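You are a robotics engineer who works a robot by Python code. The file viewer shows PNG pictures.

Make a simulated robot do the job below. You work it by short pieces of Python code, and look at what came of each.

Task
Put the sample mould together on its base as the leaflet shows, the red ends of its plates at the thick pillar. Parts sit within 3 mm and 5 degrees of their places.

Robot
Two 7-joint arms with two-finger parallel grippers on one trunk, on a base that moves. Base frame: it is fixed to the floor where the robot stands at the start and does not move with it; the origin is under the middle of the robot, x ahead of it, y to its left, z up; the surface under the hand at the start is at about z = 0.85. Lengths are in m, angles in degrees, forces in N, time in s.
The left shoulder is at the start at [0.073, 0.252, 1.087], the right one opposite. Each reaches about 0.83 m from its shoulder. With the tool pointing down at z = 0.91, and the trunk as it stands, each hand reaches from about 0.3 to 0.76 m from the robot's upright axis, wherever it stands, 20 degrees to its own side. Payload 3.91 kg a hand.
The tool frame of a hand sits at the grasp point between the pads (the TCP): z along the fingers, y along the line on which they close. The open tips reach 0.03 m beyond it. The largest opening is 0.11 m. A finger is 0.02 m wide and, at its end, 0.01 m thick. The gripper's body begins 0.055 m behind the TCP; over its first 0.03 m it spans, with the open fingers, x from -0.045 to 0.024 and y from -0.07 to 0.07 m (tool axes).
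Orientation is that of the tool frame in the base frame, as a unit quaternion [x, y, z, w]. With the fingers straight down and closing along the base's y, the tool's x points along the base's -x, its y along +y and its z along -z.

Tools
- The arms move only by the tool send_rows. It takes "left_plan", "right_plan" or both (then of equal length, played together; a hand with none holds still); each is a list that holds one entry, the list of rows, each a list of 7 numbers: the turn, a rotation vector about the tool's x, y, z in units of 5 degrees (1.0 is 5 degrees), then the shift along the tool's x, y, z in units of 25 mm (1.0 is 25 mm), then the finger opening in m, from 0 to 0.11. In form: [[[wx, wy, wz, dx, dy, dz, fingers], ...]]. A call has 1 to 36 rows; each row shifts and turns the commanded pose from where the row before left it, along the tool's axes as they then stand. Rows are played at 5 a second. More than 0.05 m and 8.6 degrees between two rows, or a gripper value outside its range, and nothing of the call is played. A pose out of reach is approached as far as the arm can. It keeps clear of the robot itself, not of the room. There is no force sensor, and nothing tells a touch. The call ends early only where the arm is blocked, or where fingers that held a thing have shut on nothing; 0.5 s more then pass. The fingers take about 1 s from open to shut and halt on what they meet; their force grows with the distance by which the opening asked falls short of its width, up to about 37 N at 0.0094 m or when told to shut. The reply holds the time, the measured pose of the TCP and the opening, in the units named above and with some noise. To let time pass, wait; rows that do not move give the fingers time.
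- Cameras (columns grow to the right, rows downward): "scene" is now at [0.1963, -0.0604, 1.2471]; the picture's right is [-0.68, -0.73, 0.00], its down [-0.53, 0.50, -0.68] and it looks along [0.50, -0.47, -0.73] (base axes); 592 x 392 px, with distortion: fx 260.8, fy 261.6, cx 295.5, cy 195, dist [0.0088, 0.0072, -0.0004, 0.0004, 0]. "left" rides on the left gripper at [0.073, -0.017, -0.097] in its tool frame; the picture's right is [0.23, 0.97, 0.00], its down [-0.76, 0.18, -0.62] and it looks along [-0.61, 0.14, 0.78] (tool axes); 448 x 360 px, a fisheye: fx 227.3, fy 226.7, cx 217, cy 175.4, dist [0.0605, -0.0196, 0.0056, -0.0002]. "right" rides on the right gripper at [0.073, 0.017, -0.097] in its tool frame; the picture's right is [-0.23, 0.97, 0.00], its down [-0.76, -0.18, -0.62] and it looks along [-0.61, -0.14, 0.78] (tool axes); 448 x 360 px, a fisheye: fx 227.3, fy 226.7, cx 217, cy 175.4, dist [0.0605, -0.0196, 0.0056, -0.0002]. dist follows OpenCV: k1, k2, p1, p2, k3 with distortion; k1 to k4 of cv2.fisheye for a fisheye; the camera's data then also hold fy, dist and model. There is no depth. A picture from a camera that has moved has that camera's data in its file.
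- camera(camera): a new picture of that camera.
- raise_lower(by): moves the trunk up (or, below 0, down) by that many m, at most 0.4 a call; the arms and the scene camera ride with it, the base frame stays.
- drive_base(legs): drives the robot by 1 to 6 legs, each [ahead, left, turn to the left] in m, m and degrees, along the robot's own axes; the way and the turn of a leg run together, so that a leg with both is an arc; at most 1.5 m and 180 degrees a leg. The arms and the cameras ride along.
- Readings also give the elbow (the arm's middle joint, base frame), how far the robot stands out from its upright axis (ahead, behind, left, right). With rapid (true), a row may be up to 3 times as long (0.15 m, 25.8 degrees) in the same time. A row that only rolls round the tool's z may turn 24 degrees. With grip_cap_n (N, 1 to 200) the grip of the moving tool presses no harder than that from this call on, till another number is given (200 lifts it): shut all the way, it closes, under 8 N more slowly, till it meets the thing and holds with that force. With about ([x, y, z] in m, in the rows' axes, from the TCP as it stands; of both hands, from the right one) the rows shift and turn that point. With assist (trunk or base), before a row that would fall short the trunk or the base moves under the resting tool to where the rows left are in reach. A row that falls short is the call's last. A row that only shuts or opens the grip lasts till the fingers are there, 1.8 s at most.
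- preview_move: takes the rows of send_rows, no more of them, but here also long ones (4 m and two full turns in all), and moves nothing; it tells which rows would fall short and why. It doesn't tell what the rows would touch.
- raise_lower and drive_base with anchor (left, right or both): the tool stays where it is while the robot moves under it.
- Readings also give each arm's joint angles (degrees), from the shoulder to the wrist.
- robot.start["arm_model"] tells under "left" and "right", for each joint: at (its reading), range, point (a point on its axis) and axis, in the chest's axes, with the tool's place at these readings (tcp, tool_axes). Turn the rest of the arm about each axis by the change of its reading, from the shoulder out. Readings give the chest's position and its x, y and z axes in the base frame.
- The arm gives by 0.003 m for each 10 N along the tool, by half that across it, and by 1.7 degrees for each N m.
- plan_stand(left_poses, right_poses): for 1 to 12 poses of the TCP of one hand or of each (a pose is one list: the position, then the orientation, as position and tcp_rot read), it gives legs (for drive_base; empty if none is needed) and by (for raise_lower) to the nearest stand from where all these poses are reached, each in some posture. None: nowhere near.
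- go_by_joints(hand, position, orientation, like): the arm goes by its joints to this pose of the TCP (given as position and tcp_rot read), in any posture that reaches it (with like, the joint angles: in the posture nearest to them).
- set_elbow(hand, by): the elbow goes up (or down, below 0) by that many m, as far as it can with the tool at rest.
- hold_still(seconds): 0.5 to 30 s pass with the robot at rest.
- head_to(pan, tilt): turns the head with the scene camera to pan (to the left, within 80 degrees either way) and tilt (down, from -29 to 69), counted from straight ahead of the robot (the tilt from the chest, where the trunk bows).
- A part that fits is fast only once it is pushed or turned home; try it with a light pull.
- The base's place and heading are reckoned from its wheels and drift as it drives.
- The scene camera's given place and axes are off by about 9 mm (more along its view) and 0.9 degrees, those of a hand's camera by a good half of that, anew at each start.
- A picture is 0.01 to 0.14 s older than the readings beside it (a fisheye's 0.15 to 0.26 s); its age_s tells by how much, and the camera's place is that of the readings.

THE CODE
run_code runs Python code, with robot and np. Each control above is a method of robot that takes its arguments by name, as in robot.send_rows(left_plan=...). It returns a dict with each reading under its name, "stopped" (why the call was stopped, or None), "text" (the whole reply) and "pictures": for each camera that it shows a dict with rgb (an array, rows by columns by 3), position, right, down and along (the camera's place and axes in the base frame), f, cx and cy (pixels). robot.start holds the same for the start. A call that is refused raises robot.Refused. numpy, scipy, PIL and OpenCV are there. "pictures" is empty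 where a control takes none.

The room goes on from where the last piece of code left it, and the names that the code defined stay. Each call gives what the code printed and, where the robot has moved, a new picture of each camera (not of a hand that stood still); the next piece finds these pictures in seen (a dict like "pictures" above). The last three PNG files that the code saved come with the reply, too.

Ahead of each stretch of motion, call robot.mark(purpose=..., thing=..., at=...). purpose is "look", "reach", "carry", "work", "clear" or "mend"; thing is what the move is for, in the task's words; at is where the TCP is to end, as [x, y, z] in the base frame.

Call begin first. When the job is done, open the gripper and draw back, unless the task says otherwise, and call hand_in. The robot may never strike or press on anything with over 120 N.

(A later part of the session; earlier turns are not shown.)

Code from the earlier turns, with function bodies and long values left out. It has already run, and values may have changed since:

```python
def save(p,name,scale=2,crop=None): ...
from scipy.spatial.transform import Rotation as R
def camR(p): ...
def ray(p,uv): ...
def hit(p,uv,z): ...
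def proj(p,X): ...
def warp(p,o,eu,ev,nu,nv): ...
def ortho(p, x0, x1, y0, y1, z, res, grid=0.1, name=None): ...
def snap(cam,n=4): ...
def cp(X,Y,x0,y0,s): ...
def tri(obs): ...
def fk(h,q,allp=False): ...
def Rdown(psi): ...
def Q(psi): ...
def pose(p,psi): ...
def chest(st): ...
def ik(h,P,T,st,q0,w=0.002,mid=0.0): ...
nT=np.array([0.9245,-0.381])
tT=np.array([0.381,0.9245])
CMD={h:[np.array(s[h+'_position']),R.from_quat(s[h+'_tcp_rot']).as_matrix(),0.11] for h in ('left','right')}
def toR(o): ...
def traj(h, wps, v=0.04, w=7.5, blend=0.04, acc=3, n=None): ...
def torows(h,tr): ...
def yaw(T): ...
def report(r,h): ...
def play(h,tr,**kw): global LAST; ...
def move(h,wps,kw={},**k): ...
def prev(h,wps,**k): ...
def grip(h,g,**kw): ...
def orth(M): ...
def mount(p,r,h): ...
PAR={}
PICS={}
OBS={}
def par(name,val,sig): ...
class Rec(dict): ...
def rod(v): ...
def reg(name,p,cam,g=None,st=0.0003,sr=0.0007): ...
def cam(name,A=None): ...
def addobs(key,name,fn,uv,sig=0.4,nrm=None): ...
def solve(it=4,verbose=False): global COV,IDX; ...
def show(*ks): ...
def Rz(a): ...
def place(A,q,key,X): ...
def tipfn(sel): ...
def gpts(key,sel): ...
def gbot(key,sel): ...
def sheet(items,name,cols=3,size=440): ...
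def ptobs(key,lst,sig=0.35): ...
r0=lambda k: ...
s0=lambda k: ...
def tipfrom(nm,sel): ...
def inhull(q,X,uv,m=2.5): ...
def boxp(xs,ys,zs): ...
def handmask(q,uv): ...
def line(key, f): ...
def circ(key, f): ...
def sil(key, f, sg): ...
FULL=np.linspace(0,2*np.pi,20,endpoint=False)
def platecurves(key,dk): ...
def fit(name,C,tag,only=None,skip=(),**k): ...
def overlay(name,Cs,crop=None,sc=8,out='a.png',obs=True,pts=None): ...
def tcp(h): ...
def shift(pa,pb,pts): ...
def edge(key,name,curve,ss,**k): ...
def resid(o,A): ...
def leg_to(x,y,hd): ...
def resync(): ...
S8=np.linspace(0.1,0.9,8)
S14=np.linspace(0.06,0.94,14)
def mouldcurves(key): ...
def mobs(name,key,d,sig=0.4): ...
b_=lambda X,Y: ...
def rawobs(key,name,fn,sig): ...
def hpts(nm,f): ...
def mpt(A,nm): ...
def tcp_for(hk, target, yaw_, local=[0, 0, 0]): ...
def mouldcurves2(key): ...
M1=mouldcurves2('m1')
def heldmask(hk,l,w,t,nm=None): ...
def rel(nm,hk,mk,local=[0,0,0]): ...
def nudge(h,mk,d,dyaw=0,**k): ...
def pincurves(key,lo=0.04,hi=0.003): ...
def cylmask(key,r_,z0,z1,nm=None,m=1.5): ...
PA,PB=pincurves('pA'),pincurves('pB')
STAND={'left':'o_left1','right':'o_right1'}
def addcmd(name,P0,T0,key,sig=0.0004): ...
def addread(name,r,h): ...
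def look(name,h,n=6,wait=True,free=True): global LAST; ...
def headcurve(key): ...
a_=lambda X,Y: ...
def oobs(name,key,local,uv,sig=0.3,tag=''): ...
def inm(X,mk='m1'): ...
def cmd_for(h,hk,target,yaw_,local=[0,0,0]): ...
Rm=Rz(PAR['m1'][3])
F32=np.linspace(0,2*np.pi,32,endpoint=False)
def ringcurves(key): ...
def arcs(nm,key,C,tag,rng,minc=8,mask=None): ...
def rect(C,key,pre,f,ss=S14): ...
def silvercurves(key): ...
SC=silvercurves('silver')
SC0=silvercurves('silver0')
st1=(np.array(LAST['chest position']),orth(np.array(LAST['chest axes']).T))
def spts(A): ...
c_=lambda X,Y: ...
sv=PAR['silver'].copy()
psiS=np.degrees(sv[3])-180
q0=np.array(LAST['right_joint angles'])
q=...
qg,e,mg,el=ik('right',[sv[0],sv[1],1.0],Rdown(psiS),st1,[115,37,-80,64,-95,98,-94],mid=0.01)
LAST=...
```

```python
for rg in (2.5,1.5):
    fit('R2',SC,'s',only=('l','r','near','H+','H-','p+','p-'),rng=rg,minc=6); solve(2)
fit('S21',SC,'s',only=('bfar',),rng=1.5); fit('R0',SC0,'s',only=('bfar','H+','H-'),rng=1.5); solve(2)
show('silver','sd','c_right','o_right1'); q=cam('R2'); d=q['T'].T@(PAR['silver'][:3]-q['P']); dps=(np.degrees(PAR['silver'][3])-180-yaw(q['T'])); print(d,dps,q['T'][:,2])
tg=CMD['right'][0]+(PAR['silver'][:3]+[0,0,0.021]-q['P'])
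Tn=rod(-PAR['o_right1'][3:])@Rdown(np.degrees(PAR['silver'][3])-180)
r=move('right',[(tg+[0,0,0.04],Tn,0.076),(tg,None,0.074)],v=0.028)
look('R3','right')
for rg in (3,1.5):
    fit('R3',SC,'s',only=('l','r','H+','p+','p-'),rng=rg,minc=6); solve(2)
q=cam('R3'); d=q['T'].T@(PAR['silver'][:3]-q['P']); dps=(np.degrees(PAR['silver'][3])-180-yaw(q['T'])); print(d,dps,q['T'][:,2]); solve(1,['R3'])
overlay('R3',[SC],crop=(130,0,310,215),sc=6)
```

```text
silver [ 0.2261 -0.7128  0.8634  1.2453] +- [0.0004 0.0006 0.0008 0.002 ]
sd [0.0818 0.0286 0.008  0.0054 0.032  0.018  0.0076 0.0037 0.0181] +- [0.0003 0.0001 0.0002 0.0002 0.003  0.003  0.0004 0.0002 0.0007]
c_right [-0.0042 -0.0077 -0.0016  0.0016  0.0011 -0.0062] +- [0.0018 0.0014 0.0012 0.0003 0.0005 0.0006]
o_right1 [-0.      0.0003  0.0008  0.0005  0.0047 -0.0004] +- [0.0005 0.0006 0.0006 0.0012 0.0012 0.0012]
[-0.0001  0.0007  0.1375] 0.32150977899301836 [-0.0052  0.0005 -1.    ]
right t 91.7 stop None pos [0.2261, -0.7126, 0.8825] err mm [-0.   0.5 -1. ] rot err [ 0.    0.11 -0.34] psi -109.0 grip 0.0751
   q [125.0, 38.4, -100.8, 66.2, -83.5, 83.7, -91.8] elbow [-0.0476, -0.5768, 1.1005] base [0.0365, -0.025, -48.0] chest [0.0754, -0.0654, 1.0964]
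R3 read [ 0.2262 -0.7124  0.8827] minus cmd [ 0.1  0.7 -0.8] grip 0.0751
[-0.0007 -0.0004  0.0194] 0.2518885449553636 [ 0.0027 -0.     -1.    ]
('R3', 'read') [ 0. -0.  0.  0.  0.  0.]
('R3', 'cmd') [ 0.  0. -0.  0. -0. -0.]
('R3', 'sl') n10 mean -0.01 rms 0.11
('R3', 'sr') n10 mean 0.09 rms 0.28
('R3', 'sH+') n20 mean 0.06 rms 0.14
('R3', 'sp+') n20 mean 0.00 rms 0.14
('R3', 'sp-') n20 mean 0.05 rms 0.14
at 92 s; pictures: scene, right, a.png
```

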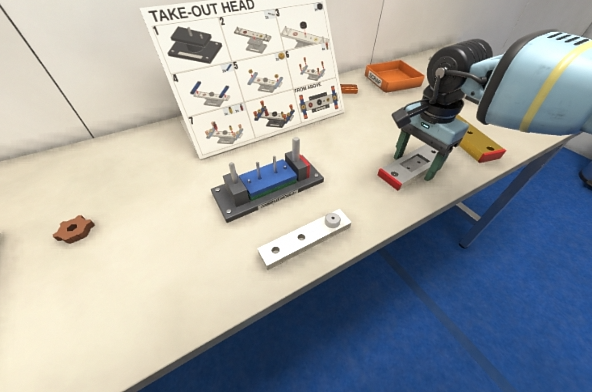

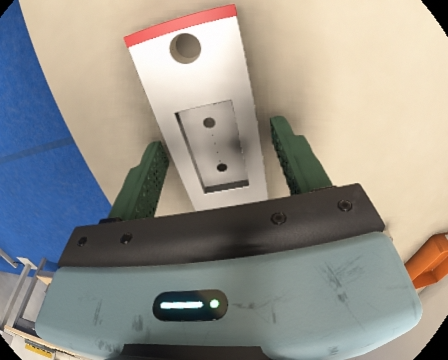

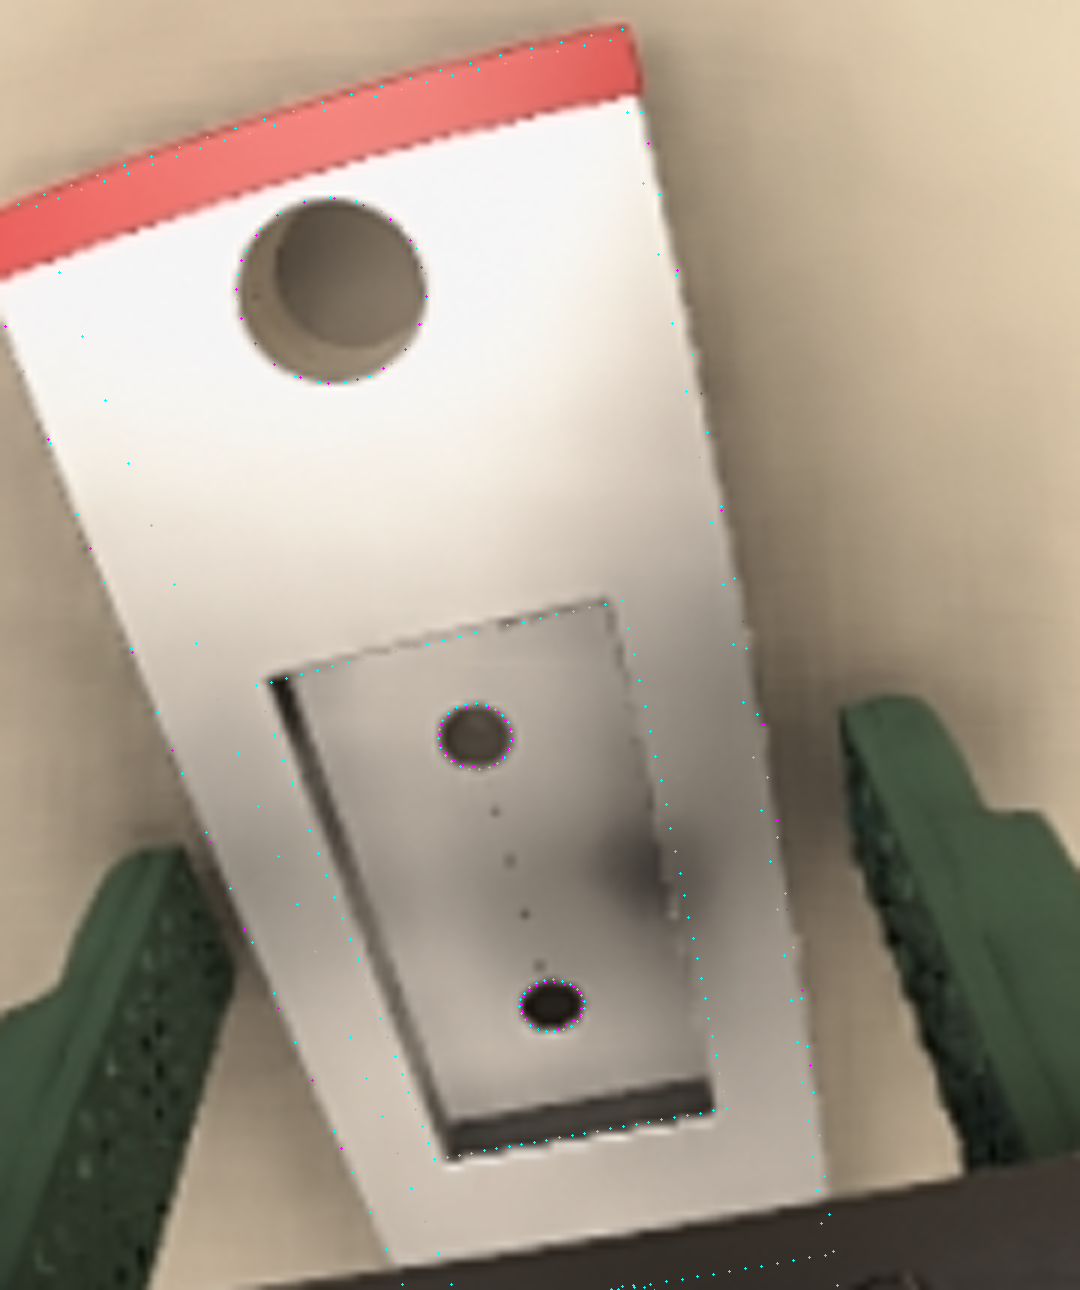

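```python
par('o_right1b',np.zeros(6),[0.0015]*3+[0.005]*3); STAND['right']='o_right1b'; addcmd('R3',CMD['right'][0],CMD['right'][1],'o_right1b')
PAR['sd'][5]=0.017
addobs('tip','R3',tipfn([0,1,2]),[cp(*a,130,0,6) for a in [(184,842),(238,970),(838,706)]],0.5)
solve(3); show('o_right1b')
r=grip('right',0.044,grip_cap_n=200)
if 0.055<r['right_grip_width']<0.06:
    par('h_silver',[0.0007,0,-0.0194,np.pi,0,0],[0.002,0.0005,0.002,0.005,0.004,0.01]); HS=silvercurves('h_silver')
    m=PAR['m1']; tg,psi=tcp_for('h_silver',place(PAR,None,'m1',[0,0,0.0852+0.006+0.018])[0],m[3]); o=PAR['o_right1b']; tg=tg-o[:3]
    # keep the tilt the tool had at the grasp, so that the plate stays level
    T0=CMD['right'][1].copy(); dpsi=((psi-np.degrees(o[5])-yaw(T0))%360)-360; print(tg,psi,dpsi)
    Tk=lambda f: Rz(np.radians(dpsi*f))@T0
    p0=CMD['right'][0].copy(); a=np.r_[p0[:2],0.985]; b=np.r_[tg[:2],1.02]
    wp=[(a,None,None),((a+b)/2+[0,0,0.012],Tk(0.5),None),(b,Tk(1),None),(tg,None,None)]
    if prev('right',wp,v=0.03,w=8,blend=0.035):
        robot.mark(purpose="carry",thing="silver plate",at=[tg[0],tg[1],0.932])
        r=move('right',wp,v=0.03,w=8,blend=0.035,acc=4)
        look('R4','right'); look('S23','scene',wait=False)
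        overlay('R4',[HS,M1],crop=(110,0,290,215),sc=6); save(PICS['S23'],'b.png',8,(190,100,350,227)); save(PICS['R4'],'c.png',3)
```

```text
o_right1b [ 0.0002  0.0007 -0.0005  0.0005  0.0009 -0.0055] +- [0.0005 0.0005 0.0005 0.0013 0.0013 0.0013]
right t 93.2 stop None pos [0.2263, -0.7125, 0.8829] err mm [ 0.2  0.6 -0.6] rot err [0.07 0.01 0.08] psi -108.6 grip 0.0579
   q [125.0, 38.4, -100.8, 66.2, -83.5, 83.8, -92.1] elbow [-0.0476, -0.5768, 1.1005] base [0.0365, -0.025, -48.0] chest [0.0753, -0.0654, 1.0964]
[ 0.4461 -0.4718  0.99  ] -293.03604122457494 -184.09172759915492
30 every row is in reach
right t 99.9 stop None pos [0.4462, -0.472, 0.9886] err mm [ 0.1 -0.2 -1.4] rot err [ 0.08 -0.04  0.13] psi 67.4 grip 0.0579
   q [139.1, -1.0, -108.1, 53.1, -64.0, 87.3, 115.1] elbow [0.1398, -0.4589, 1.1819] base [0.0365, -0.0249, -48.0] chest [0.0756, -0.0654, 1.0966]
R4 read [ 0.4462 -0.4724  0.9885] minus cmd [ 0.1 -0.6 -1.5] grip 0.0579
at 100 s; pictures: scene, right, a.png, b.png, c.png
```

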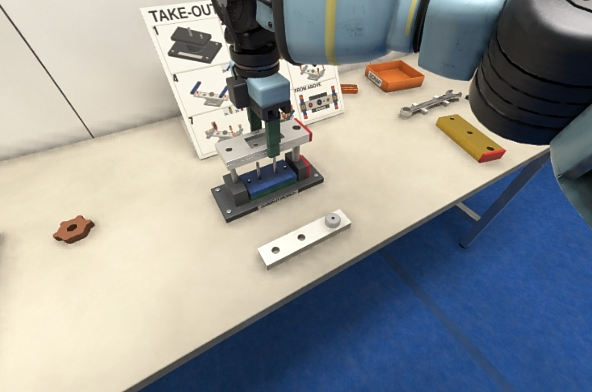

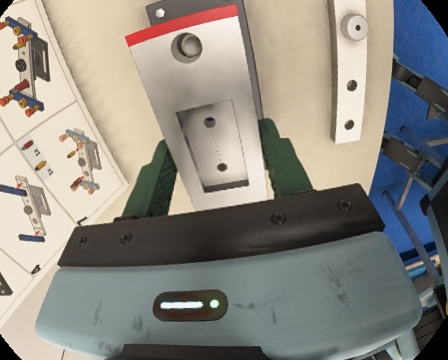

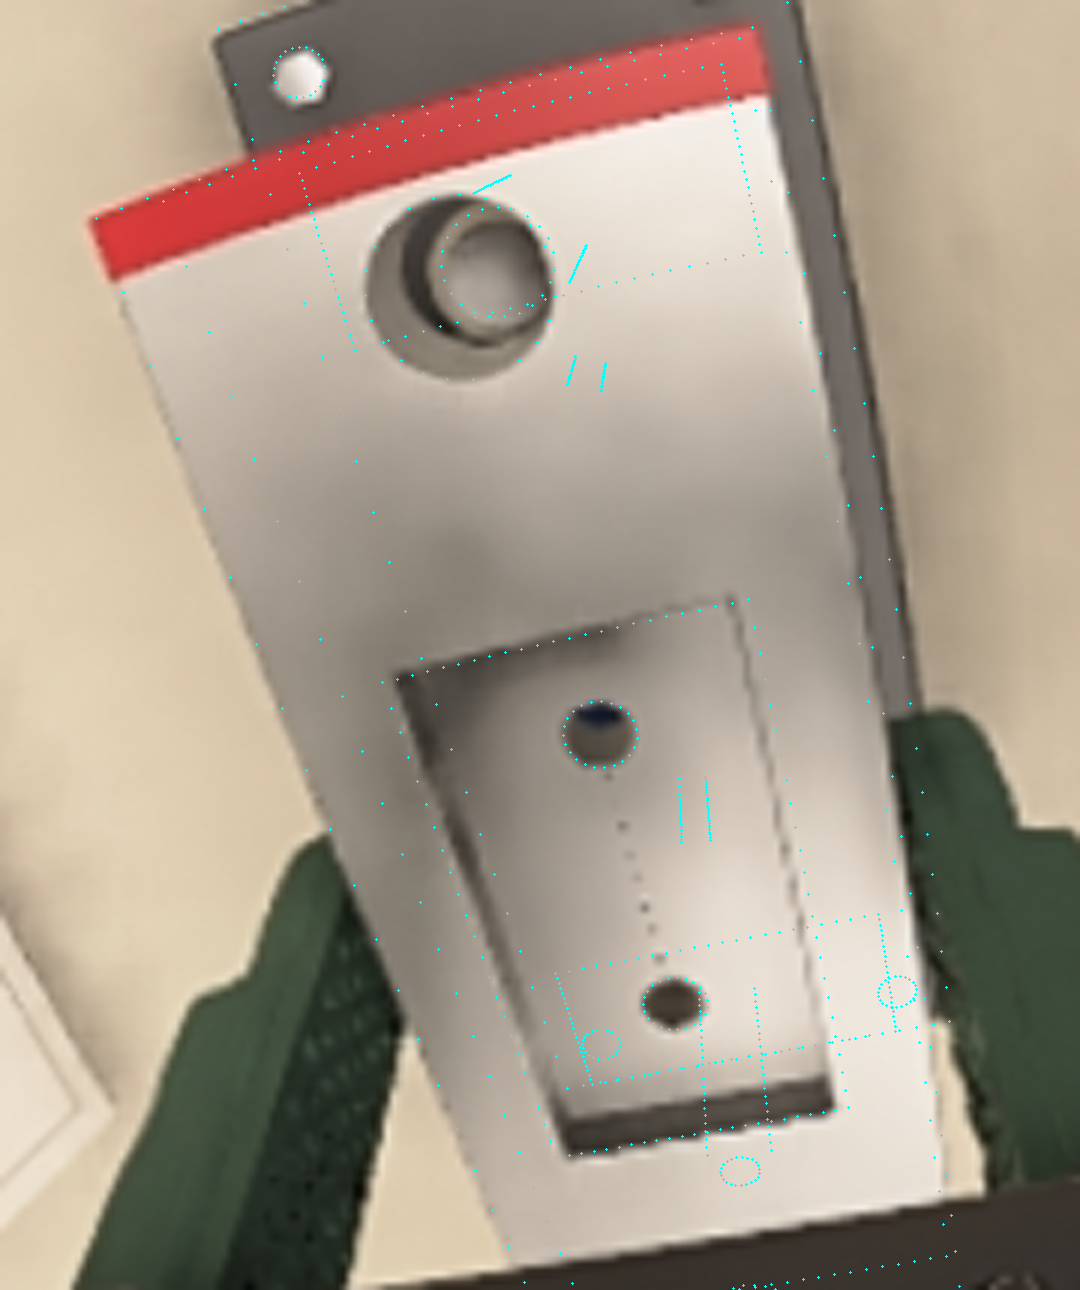

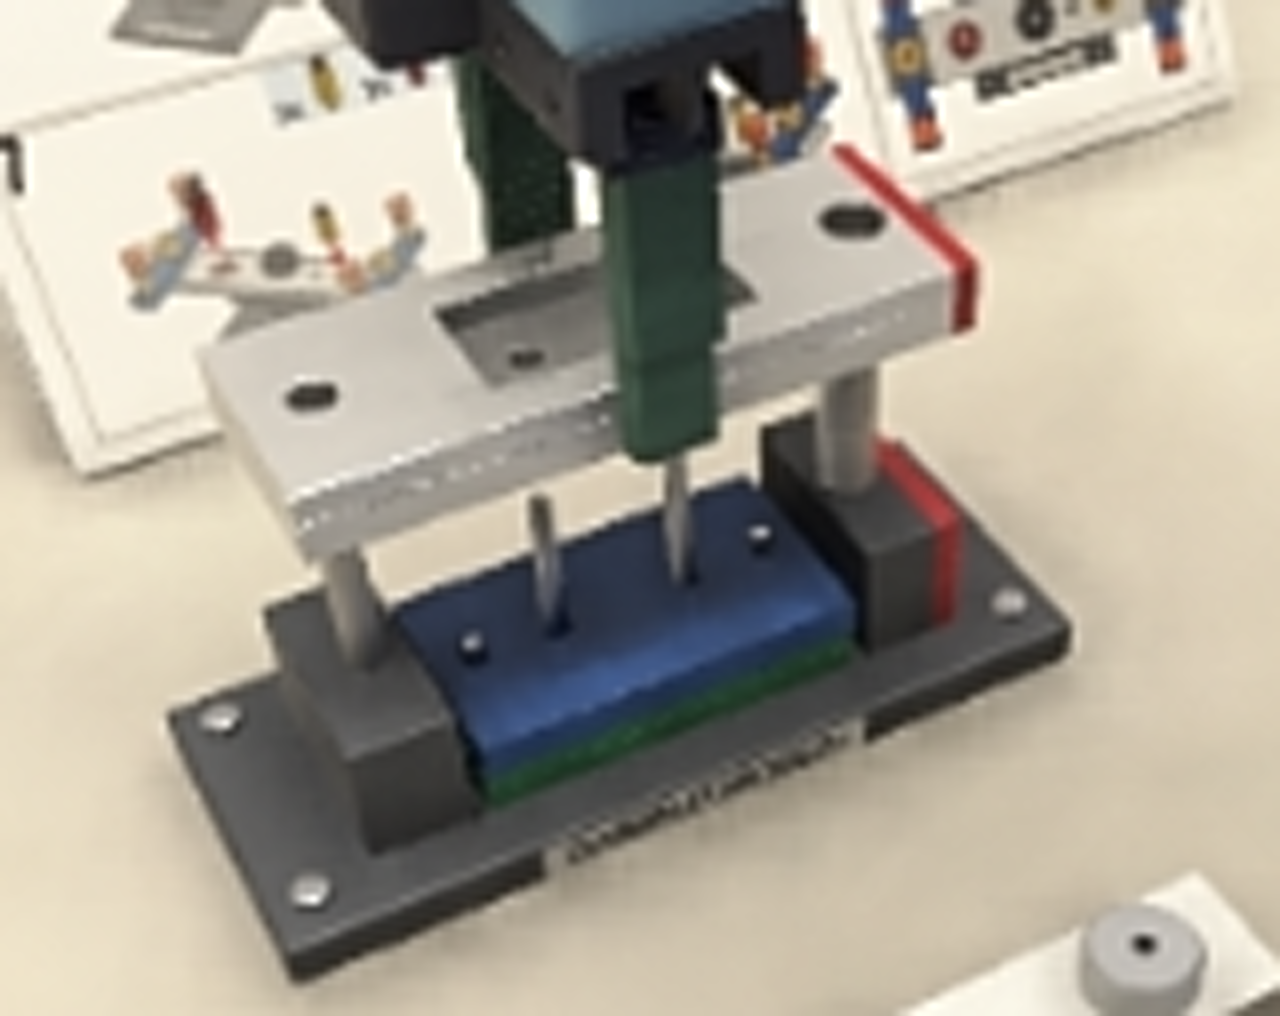

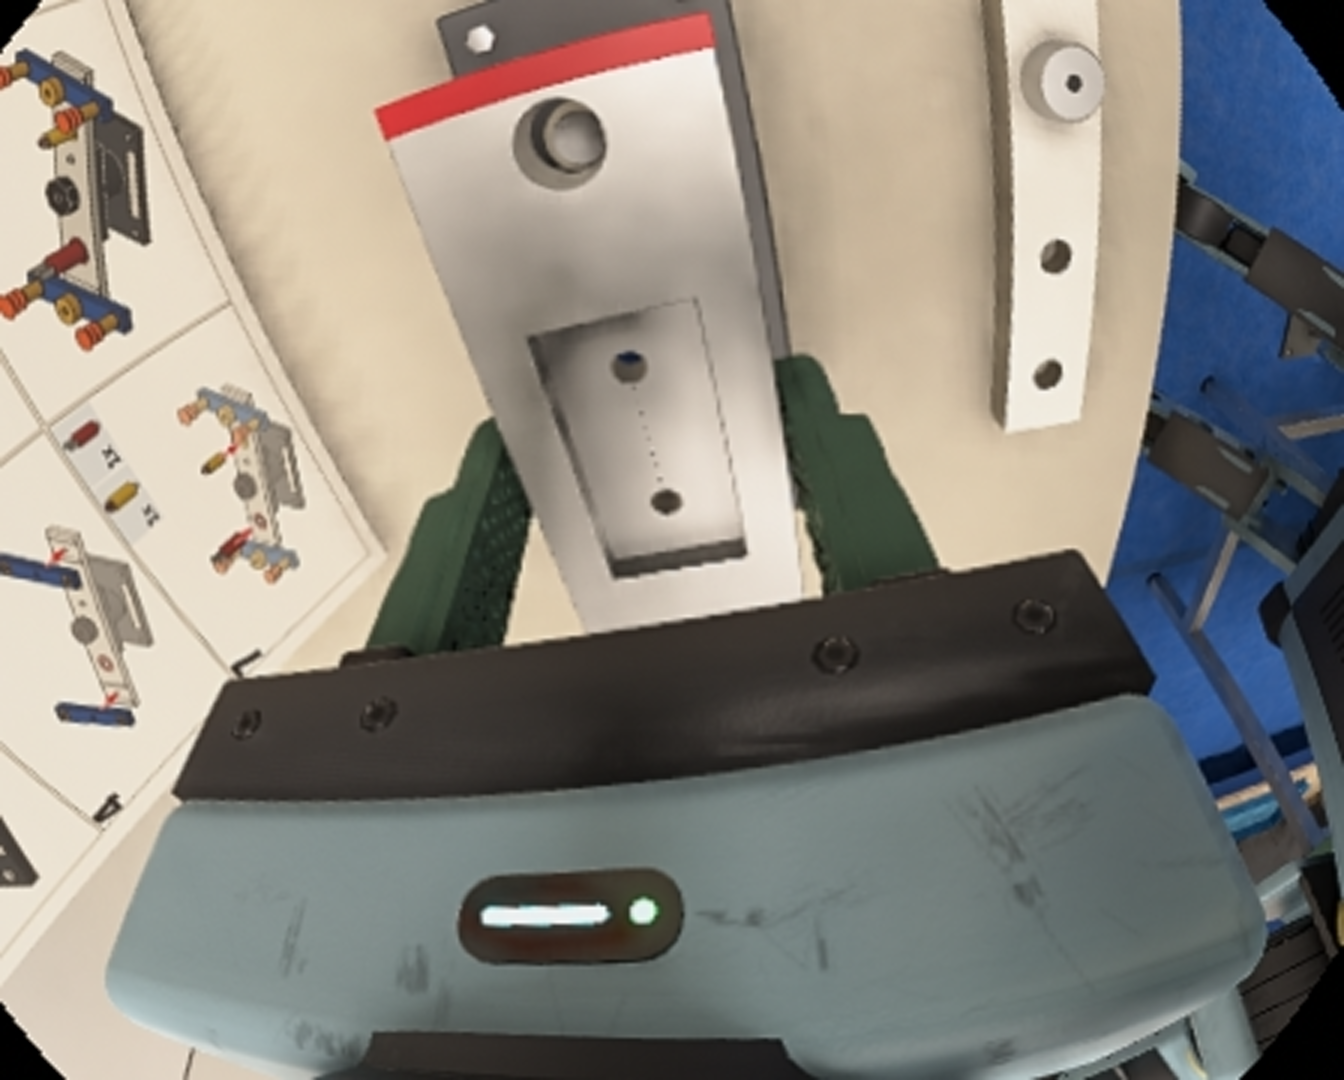

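```python
a_=lambda X,Y:cp(X,Y,110,0,6); c_=lambda X,Y:cp(X,Y,190,100,8)
mobs('S23','m1',{'s-r':c_(310,891),'s-l':c_(221,719),'s+r':c_(1009,603),'G-':c_(471,644),'G+':c_(759,533)},0.3)
addobs('hs','S23',hpts('R4',lambda A,q:place(A,q,'h_silver',[spts(A)[i] for i in (0,1,3)])),[c_(852,220),c_(312,396),c_(526,358)],0.25)
ptobs('bush1',[('R4',cp(1074,83.5,0,0,3)),('S23',c_(1143,944))],0.4)
mobs('R4','m1',{'s+l':a_(301,77)},0.4); solve(2)
def insidehole(hk,x,z,r_,m=1.5):
    X=np.array([[x+r_*np.cos(a),r_*np.sin(a),z] for a in F32]); X0=X*[1,1,0]
    return lambda q,uv: ~(inhull(q,place(PAR,q,hk,X),uv,-m)&inhull(q,place(PAR,q,hk,X0),uv,-m))
def fitR(nm,rgs=(3,1.5),top=True):
    for rg in rgs:
        fit(nm,HS,'hs',only=('l','H+','p+','p-'),rng=min(rg,2),minc=6)
        fit(nm,M1,'m',only=('s+l',),rng=rg,minc=8,quiet=True)
        if top: fit(nm,M1,'m',only=('T+',),rng=rg,minc=6,mask=insidehole('h_silver',0.066,-0.018,0.008))
        fit(nm,PA,'pA',only=('hole',),rng=rg,minc=10); fit(nm,PB,'pB',only=('hole',),rng=rg,minc=10)
        solve(3)
for nm in ('L13','L15'): fit(nm,PA,'pA',only=('hole',),rng=1.5,minc=10); fit(nm,PB,'pB',only=('hole',),rng=1.5,minc=10)
fitR('R4'); solve(1,['R4','S23']); show('h_silver','c_right','mp3','o_right1b','m1')
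rel('R4','h_silver','m1',[0.066,0,-0.018]); rel('R4','h_silver','m1',[-0.066,0,-0.018])
overlay('R4',[HS,M1],crop=(140,0,220,80),sc=14)
```

```text
('R4', 'read') [ 0.  0.  0.  0.  0. -0.]
('R4', 'cmd') [-0. -0. -0.  0. -0.  0.]
('S23', 'mpts') [ 0.04 -0.1  -0.07 -0.19  0.16 -0.07 -0.03 -0.23 -0.   -0.01]
('S23', 'hs') [ 0.1  -0.1  -0.05  0.24 -0.12  0.14]
('R4', 'bush1') [-0.03 -0.05]
('S23', 'bush1') [-0.03  0.14]
('R4', 'mpts') [-0.11  0.2 ]
('R4', 'hsl') n7 mean 0.27 rms 0.50
('R4', 'hsH+') n20 mean 0.00 rms 0.15
('R4', 'hsp+') n20 mean -0.01 rms 0.17
('R4', 'hsp-') n20 mean -0.04 rms 0.19
('R4', 'ms+l') n20 mean -0.14 rms 0.21
('R4', 'mT+') n8 mean 0.01 rms 0.17
('R4', 'pAhole') n20 mean -0.04 rms 0.12
('R4', 'pBhole') n20 mean -0.02 rms 0.11
h_silver [ 0.0002 -0.0002 -0.0187  3.1392  0.0005 -0.002 ] +- [0.0002 0.0002 0.0006 0.0019 0.0039 0.0041]
c_right [-0.0053 -0.0075 -0.0023  0.0015  0.0008 -0.0068] +- [0.0013 0.0011 0.001  0.0002 0.0004 0.0005]
mp3 [0.003  0.0071] +- [0.     0.0002]
o_right1b [ 0.0002  0.0001 -0.0007  0.0016  0.     -0.002 ] +- [0.0003 0.0004 0.0004 0.0009 0.0009 0.001 ]
m1 [ 0.4467 -0.4702  0.8609 -1.9725] +- [0.0002 0.0002 0.0006 0.0009]
R4 h_silver in m1 mm [67.66  0.51 91.84] yaw 0.20 pitch 0.05 roll -0.26 | fit-read mm [0.06 0.39 0.83] fit-campose [-0.86 -0.32 -0.96]
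R4 h_silver in m1 mm [-64.34   0.05  91.72] yaw 0.20 pitch 0.05 roll -0.26 | fit-read mm [0.06 0.39 0.83] fit-campose [-0.86 -0.32 -0.96]
at 100 s; pictures: a.png
```

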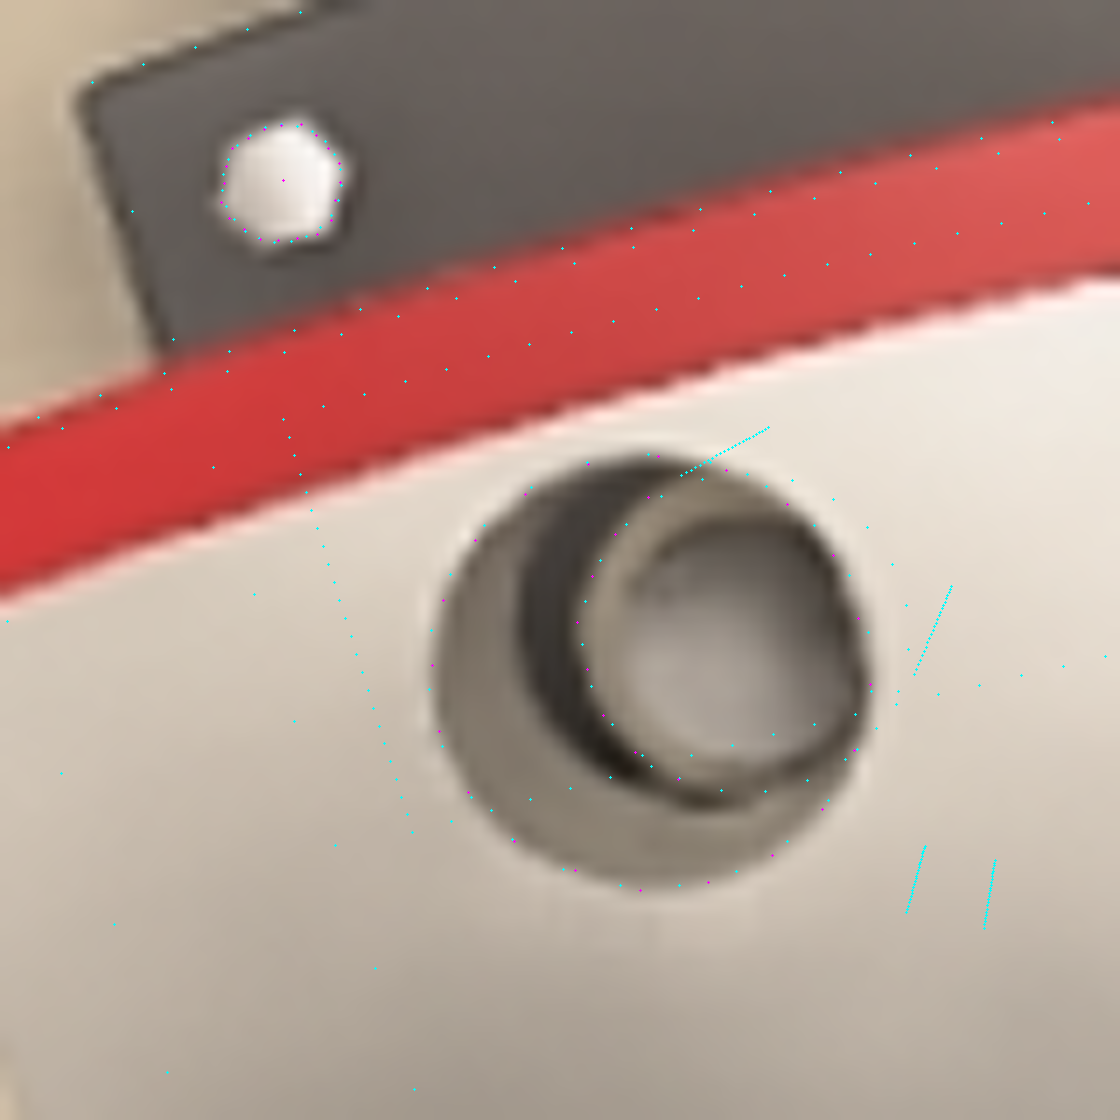

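```python
del OBS[('R4','mT+')]; PAR['mp3'][1]=0.0055
par('mch',[0.004],0.001)
def addO(C,key):
    C['O+']=(circ(key,lambda A:(A['mp'][0],0,A['mp'][3]+A['mp2'][0]-A['mch'][0],A['mp'][2])),F32)
    C['O-']=(circ(key,lambda A:(-A['mp'][0],0,A['mp'][3]-A['mch'][0],A['mp'][1])),F32)
addO(M1,'m1')
for nm in ('L6','L7','L18','L19'): edge('mO-',nm,M1['O-'][0],np.linspace(0.3,2.0,10),rng=1.5,minc=8)
fit('R4',M1,'m',only=('O+',),rng=1.5,minc=6,mask=insidehole('h_silver',0.066,-0.018,0.008)); mobs('R4','m1',{'P+':cp(752,643,140,0,14)},0.6)
solve(3); show('mch')
def align(nm,h,hk,mk,local,xy=(0,0),dyaw=0,level=True):
    # commanded pose that centres the held part's point `local` over xy of mk, level and at its heading, same height
    q=cam(nm); Y=place(PAR,q,hk,[local,np.add(local,[1,0,0]),np.add(local,[0,1,0]),np.add(local,[0,0,1])]); Rp=(Y[1:]-Y[0]).T
    goal=place(PAR,None,mk,[xy[0],xy[1],0])[0]; goal[2]=Y[0][2]
    ya=np.arctan2(Rp[1,0],Rp[0,0]); yg=ya if dyaw is None else PAR[mk][3]+dyaw
    D=Rz(yg)@Rp.T if level else Rz(yg-ya)
    Pn=goal+D@(q['P']-Y[0]); print('correction mm',((Pn-q['P'])*1000).round(2),'deg',np.degrees(R.from_matrix(D).as_rotvec()).round(2))
    return CMD[h][0]+Pn-q['P'],D@CMD[h][1]
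z0,_=rel('R4','h_silver','m1',[0,0,-0.018])
P1,T1=align('R4','right','h_silver','m1',[0,0,-0.018])
r=move('right',[(P1-[0,0,0.002],T1,None),(P1-[0,0,z0[2]-0.073],None,None)],v=0.003)
look('R5','right',free=False); look('S24','scene',wait=False)
fitR('R5',top=False); rel('R5','h_silver','m1',[0,0,-0.018]); print((resid(OBS[('R5','cmd')],PAR)*OBS[('R5','cmd')]['sig']*1000).round(2))
overlay('R5',[HS,M1],crop=(110,0,290,215),sc=6); save(PICS['S24'],'b.png',8,(190,100,350,227))
```

```text
mch [0.003] +- [0.0002]
R4 h_silver in m1 mm [ 1.85  0.29 91.73] yaw 0.19 pitch 0.02 roll -0.26 | fit-read mm [0.06 0.35 0.82] fit-campose [-0.87 -0.37 -0.99]
correction mm [ 0.29  1.87 -0.  ] deg [-0.08 -0.25 -0.19]
right t 102.4 stop None pos [0.446, -0.4704, 0.969] err mm [-0.4 -0.4 -2.3] rot err [ 0.03 -0.02 -0.09] psi 67.0 grip 0.0579
   q [137.8, -0.5, -108.9, 55.2, -65.1, 84.9, 116.9] elbow [0.1376, -0.4651, 1.1752] base [0.0365, -0.025, -48.0] chest [0.0756, -0.0655, 1.0966]
R5 read [ 0.446  -0.4704  0.969 ] minus cmd [-0.4 -0.4 -2.3] grip 0.0579
R5 h_silver in m1 mm [ 0.84  0.04 72.2 ] yaw -0.26 pitch 0.10 roll 0.07 | fit-read mm [ 0.28 -0.33  0.7 ] fit-campose [ 0.17 -0.78 -1.36]
[-0.31 -0.95 -0.86 -0.46 -0.62 -0.28]
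at 103 s; pictures: scene, right, a.png, b.png
```

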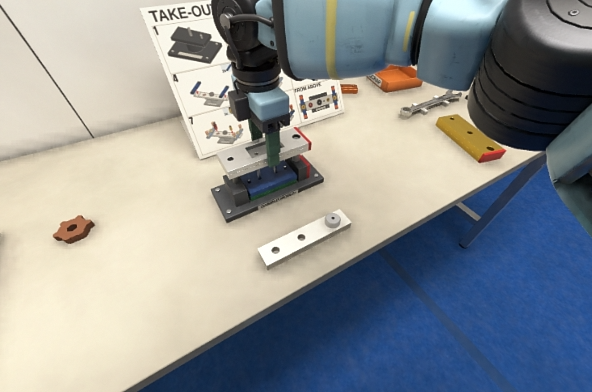

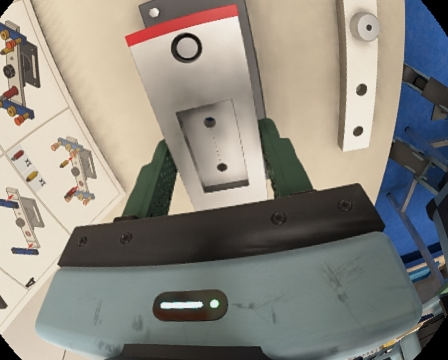

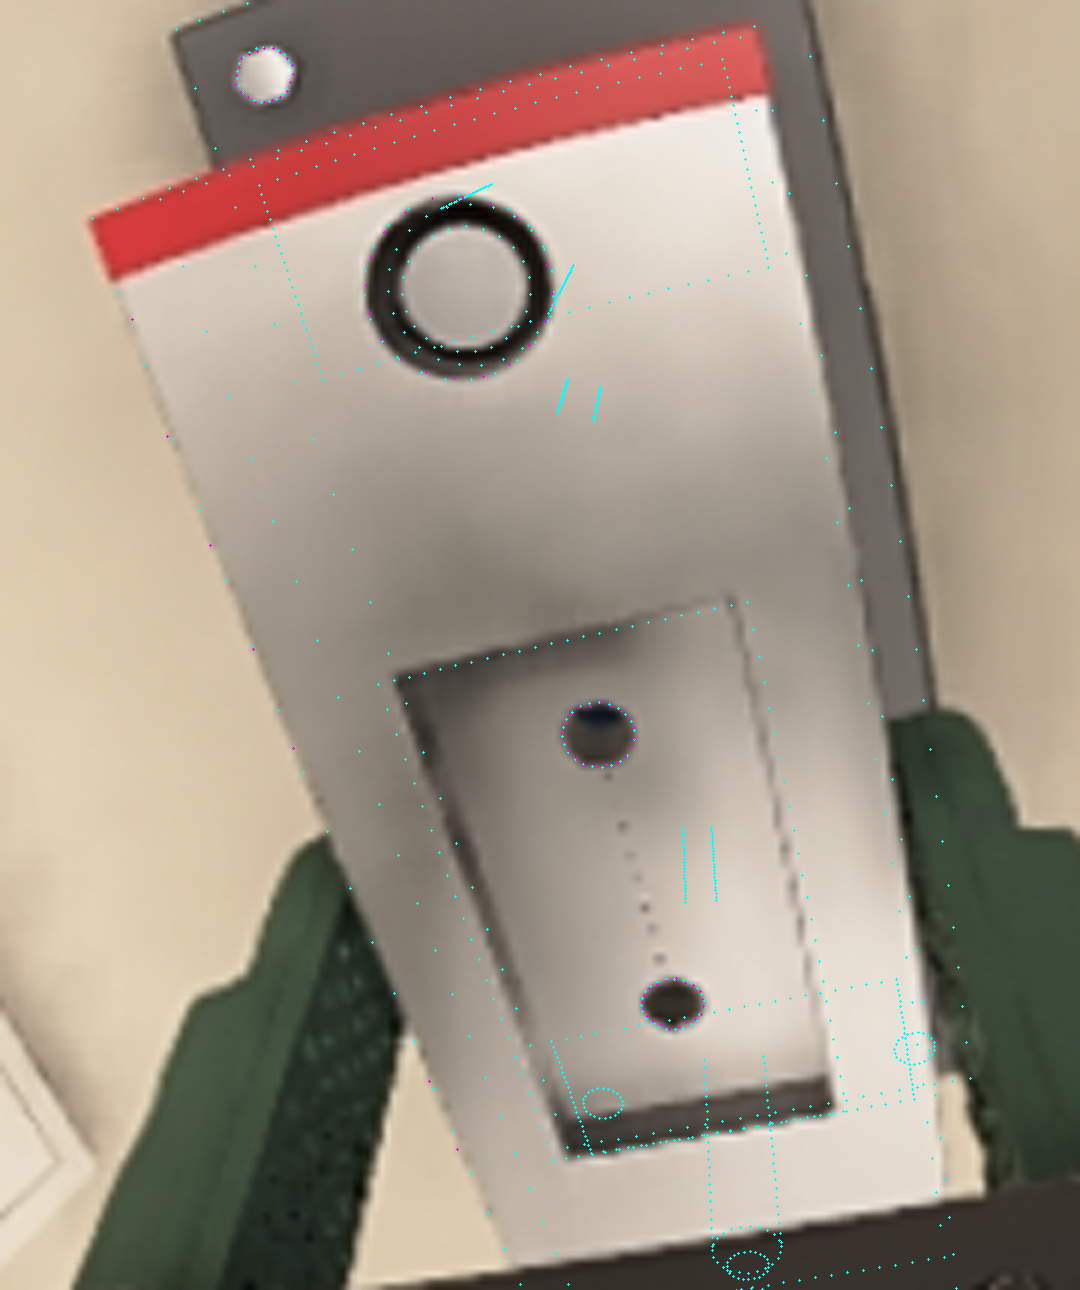

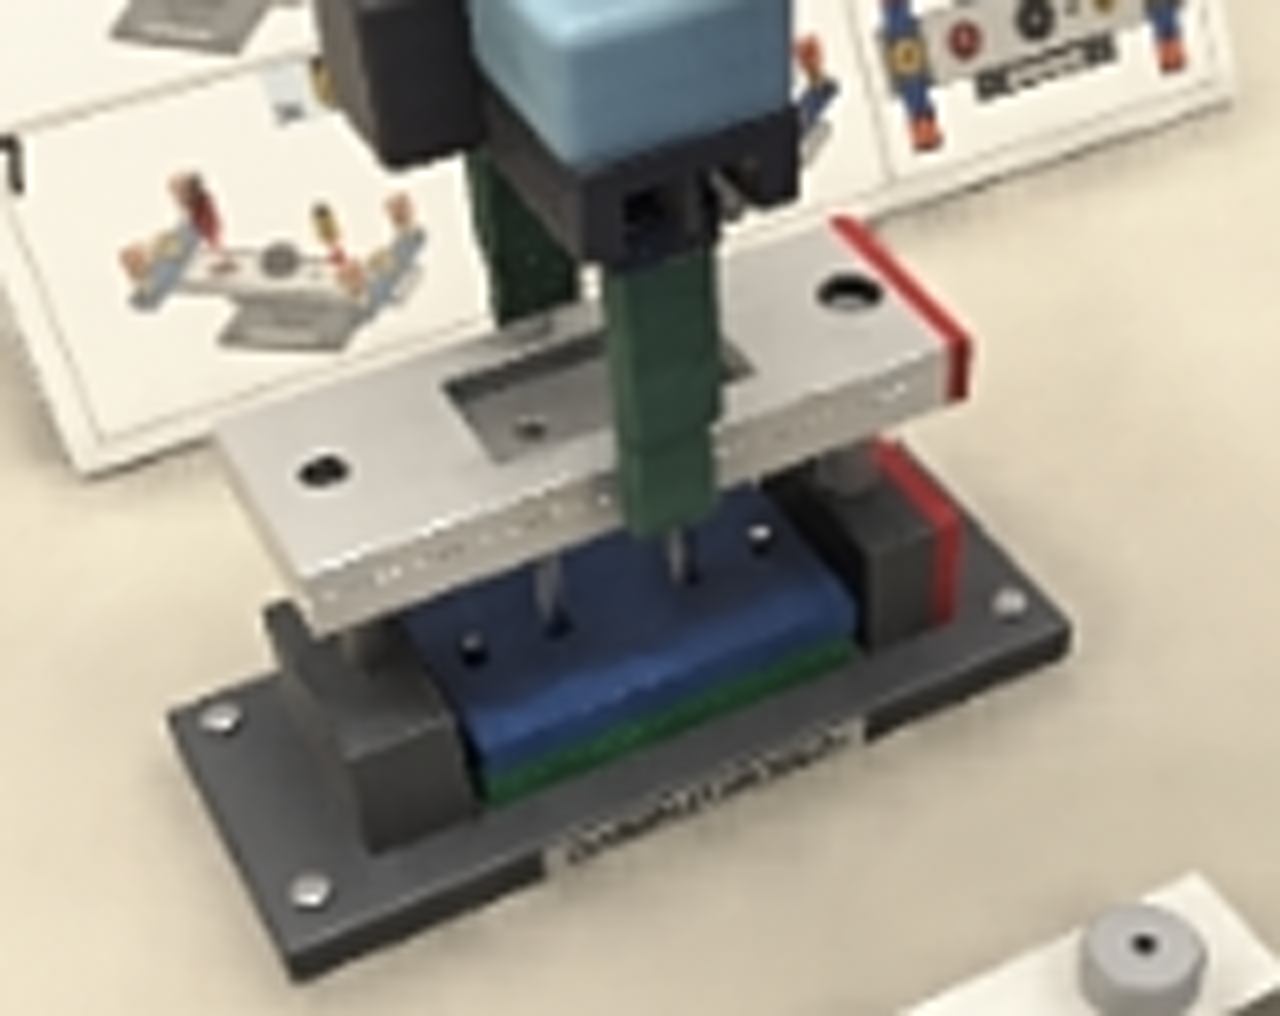

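```python
fit('R5',M1,'m',only=('T+',),rng=1.5,minc=10); solve(3)
z0,_=rel('R5','h_silver','m1',[0,0,-0.018])
p0=CMD['right'][0].copy(); dxy=[-0.7*z0[0],-0.5*z0[1]]
r=move('right',[(p0+Rm@(dxy+[-0.005]),Rz(0.002)@CMD['right'][1],None),(p0+Rm@(dxy+[-0.017]),None,None)],v=0.003)
ez=r['right_position'][2]-CMD['right'][0][2]
if ez<0.001:
    r=nudge('right','m1',[0,0,-(z0[2]-0.017-0.0335)],v=0.005)
look('R6','right',free=False); look('S25','scene',wait=False)
for rg in (3,1.5):
    fit('R6',M1,'m',only=('s+l','T+'),rng=rg,minc=6,quiet=True); fit('R6',PA,'pA',only=('hole',),rng=rg,minc=10); fit('R6',PB,'pB',only=('hole',),rng=rg,minc=10); solve(2)
rel('R6','h_silver','m1',[0,0,-0.018]); print((resid(OBS[('R6','cmd')],PAR)*OBS[('R6','cmd')]['sig']*1000).round(2))
overlay('R6',[HS,M1],crop=(90,0,290,215),sc=6); save(PICS['S25'],'b.png',8,(190,100,350,227))
```

```text
R5 h_silver in m1 mm [ 0.66 -0.07 72.22] yaw -0.26 pitch 0.13 roll 0.09 | fit-read mm [ 0.23 -0.22  0.68] fit-campose [ 0.11 -0.64 -1.37]
right t 104.8 stop None pos [0.4473, -0.4703, 0.9521] err mm [ 0.7 -0.8 -2.2] rot err [-0.06 -0.08 -0.21] psi 67.0 grip 0.0579
   q [136.5, -0.2, -109.5, 56.4, -66.0, 83.2, 117.6] elbow [0.1401, -0.4672, 1.1675] base [0.0365, -0.025, -48.0] chest [0.0757, -0.0656, 1.0966]
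right t 106.5 stop None pos [0.4473, -0.47, 0.9318] err mm [ 0.7 -0.5 -0.8] rot err [-0.03  0.08 -0.21] psi 67.0 grip 0.0579
   q [134.8, -0.2, -110.3, 56.9, -67.0, 81.4, 117.9] elbow [0.1392, -0.4684, 1.1562] base [0.0365, -0.025, -48.0] chest [0.0756, -0.0655, 1.0966]
R6 read [ 0.4473 -0.47    0.9318] minus cmd [ 0.7 -0.5 -0.8] grip 0.0579
R6 h_silver in m1 mm [ 0.59 -0.32 34.7 ] yaw -0.26 pitch 0.18 roll 0.09 | fit-read mm [-1.12 -0.36  0.3 ] fit-campose [-0.49  0.69 -0.38]
[-0.64 -1.    0.25 -1.08 -0.23 -1.14]
at 107 s; pictures: scene, right, a.png, b.png
```

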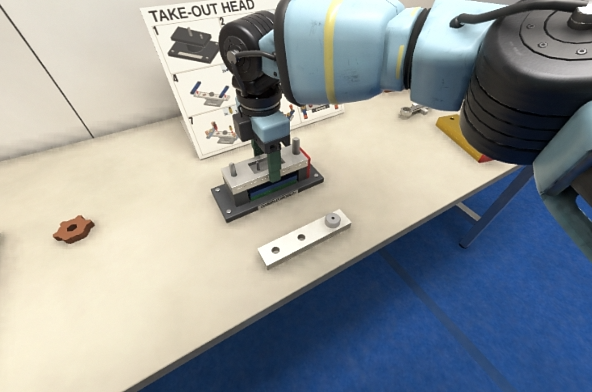

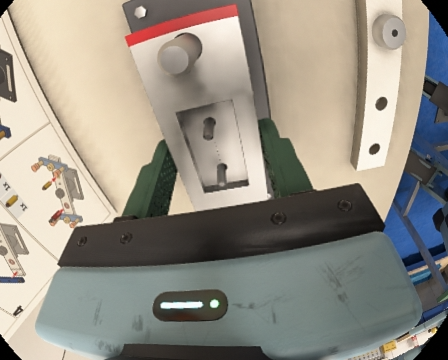

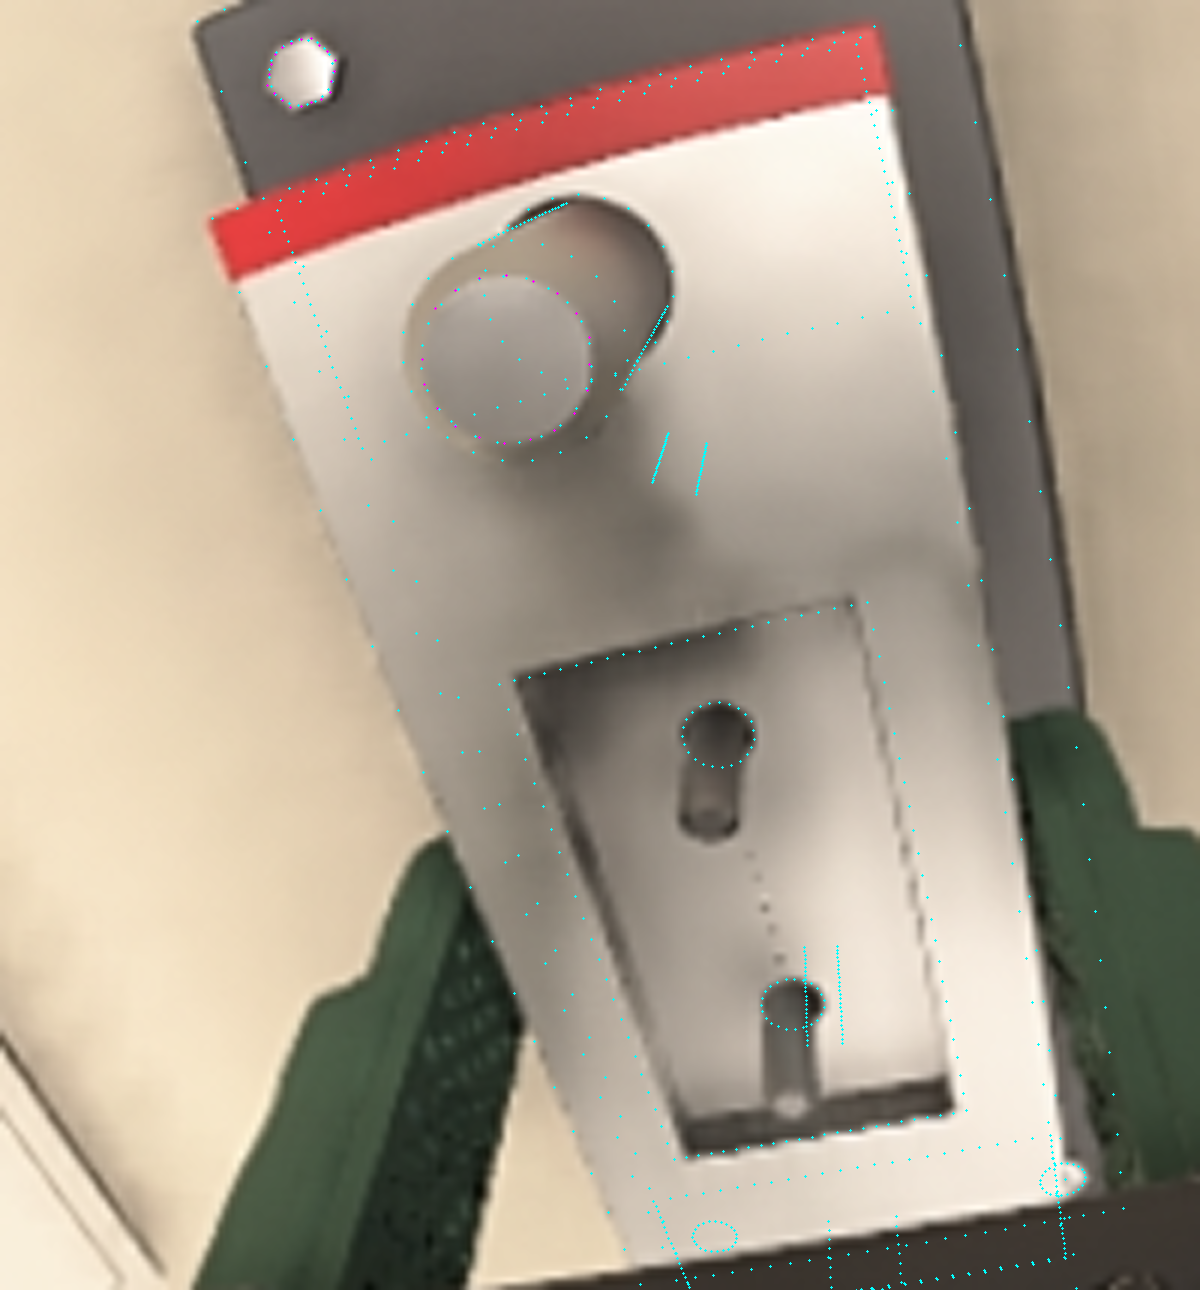

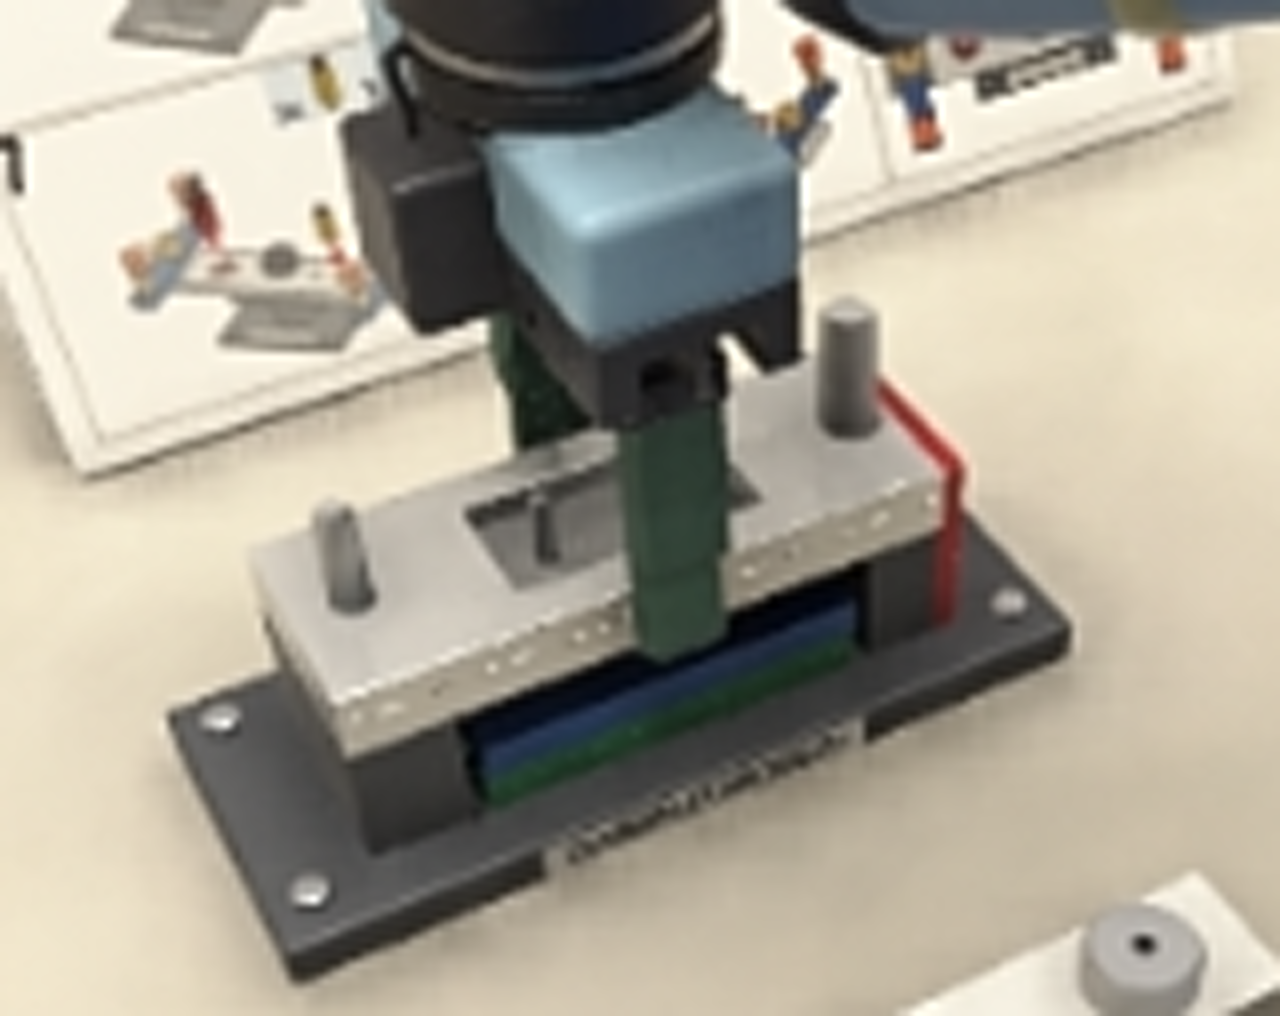

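```python
cv1=sheet([(PICS['R0'],42,177,12),(PICS['R2'],408,118,12),(PICS['S21'],330,70,12),(PICS['S2'],215,127,12),(PICS['S0'],403,70,12),(PICS['R3'],408,160,12)],'a.png',3,480)
save(PICS['R4'],'b.png',5,(330,30,448,330))
c=cam('S21')
def nt(X): X=np.atleast_2d(X); return np.c_[X[:,:2]@nT,X[:,:2]@tT,X[:,2]].round(3)
print('wall foot',nt(hit(c,[[20,157],[95,139],[170,120],[350,72],[440,48]],0.846)))
print('leaflet foot',nt(hit(c,[[200.5,159],[344,112.5]],0.847)))
print('front edge',nt(hit(c,[[125,390],[400,240],[590,128]],0.846)))
print('tray',nt(hit(c,[[365,83],[383,92],[420,86]],0.846)))
```

```text
wall foot [[ 0.971  0.187  0.846]
 [ 0.965  0.037  0.846]
 [ 0.961 -0.146  0.846]
 [ 0.956 -0.775  0.846]
 [ 0.946 -1.242  0.846]]
leaflet foot [[ 0.755 -0.168  0.847]
 [ 0.748 -0.587  0.847]]
front edge [[ 0.374  0.041  0.846]
 [ 0.356 -0.408  0.846]
 [ 0.354 -1.091  0.846]]
tray [[ 0.862 -0.764  0.846]
 [ 0.784 -0.772  0.846]
 [ 0.752 -0.906  0.846]]
at 107 s; pictures: a.png, b.png
```

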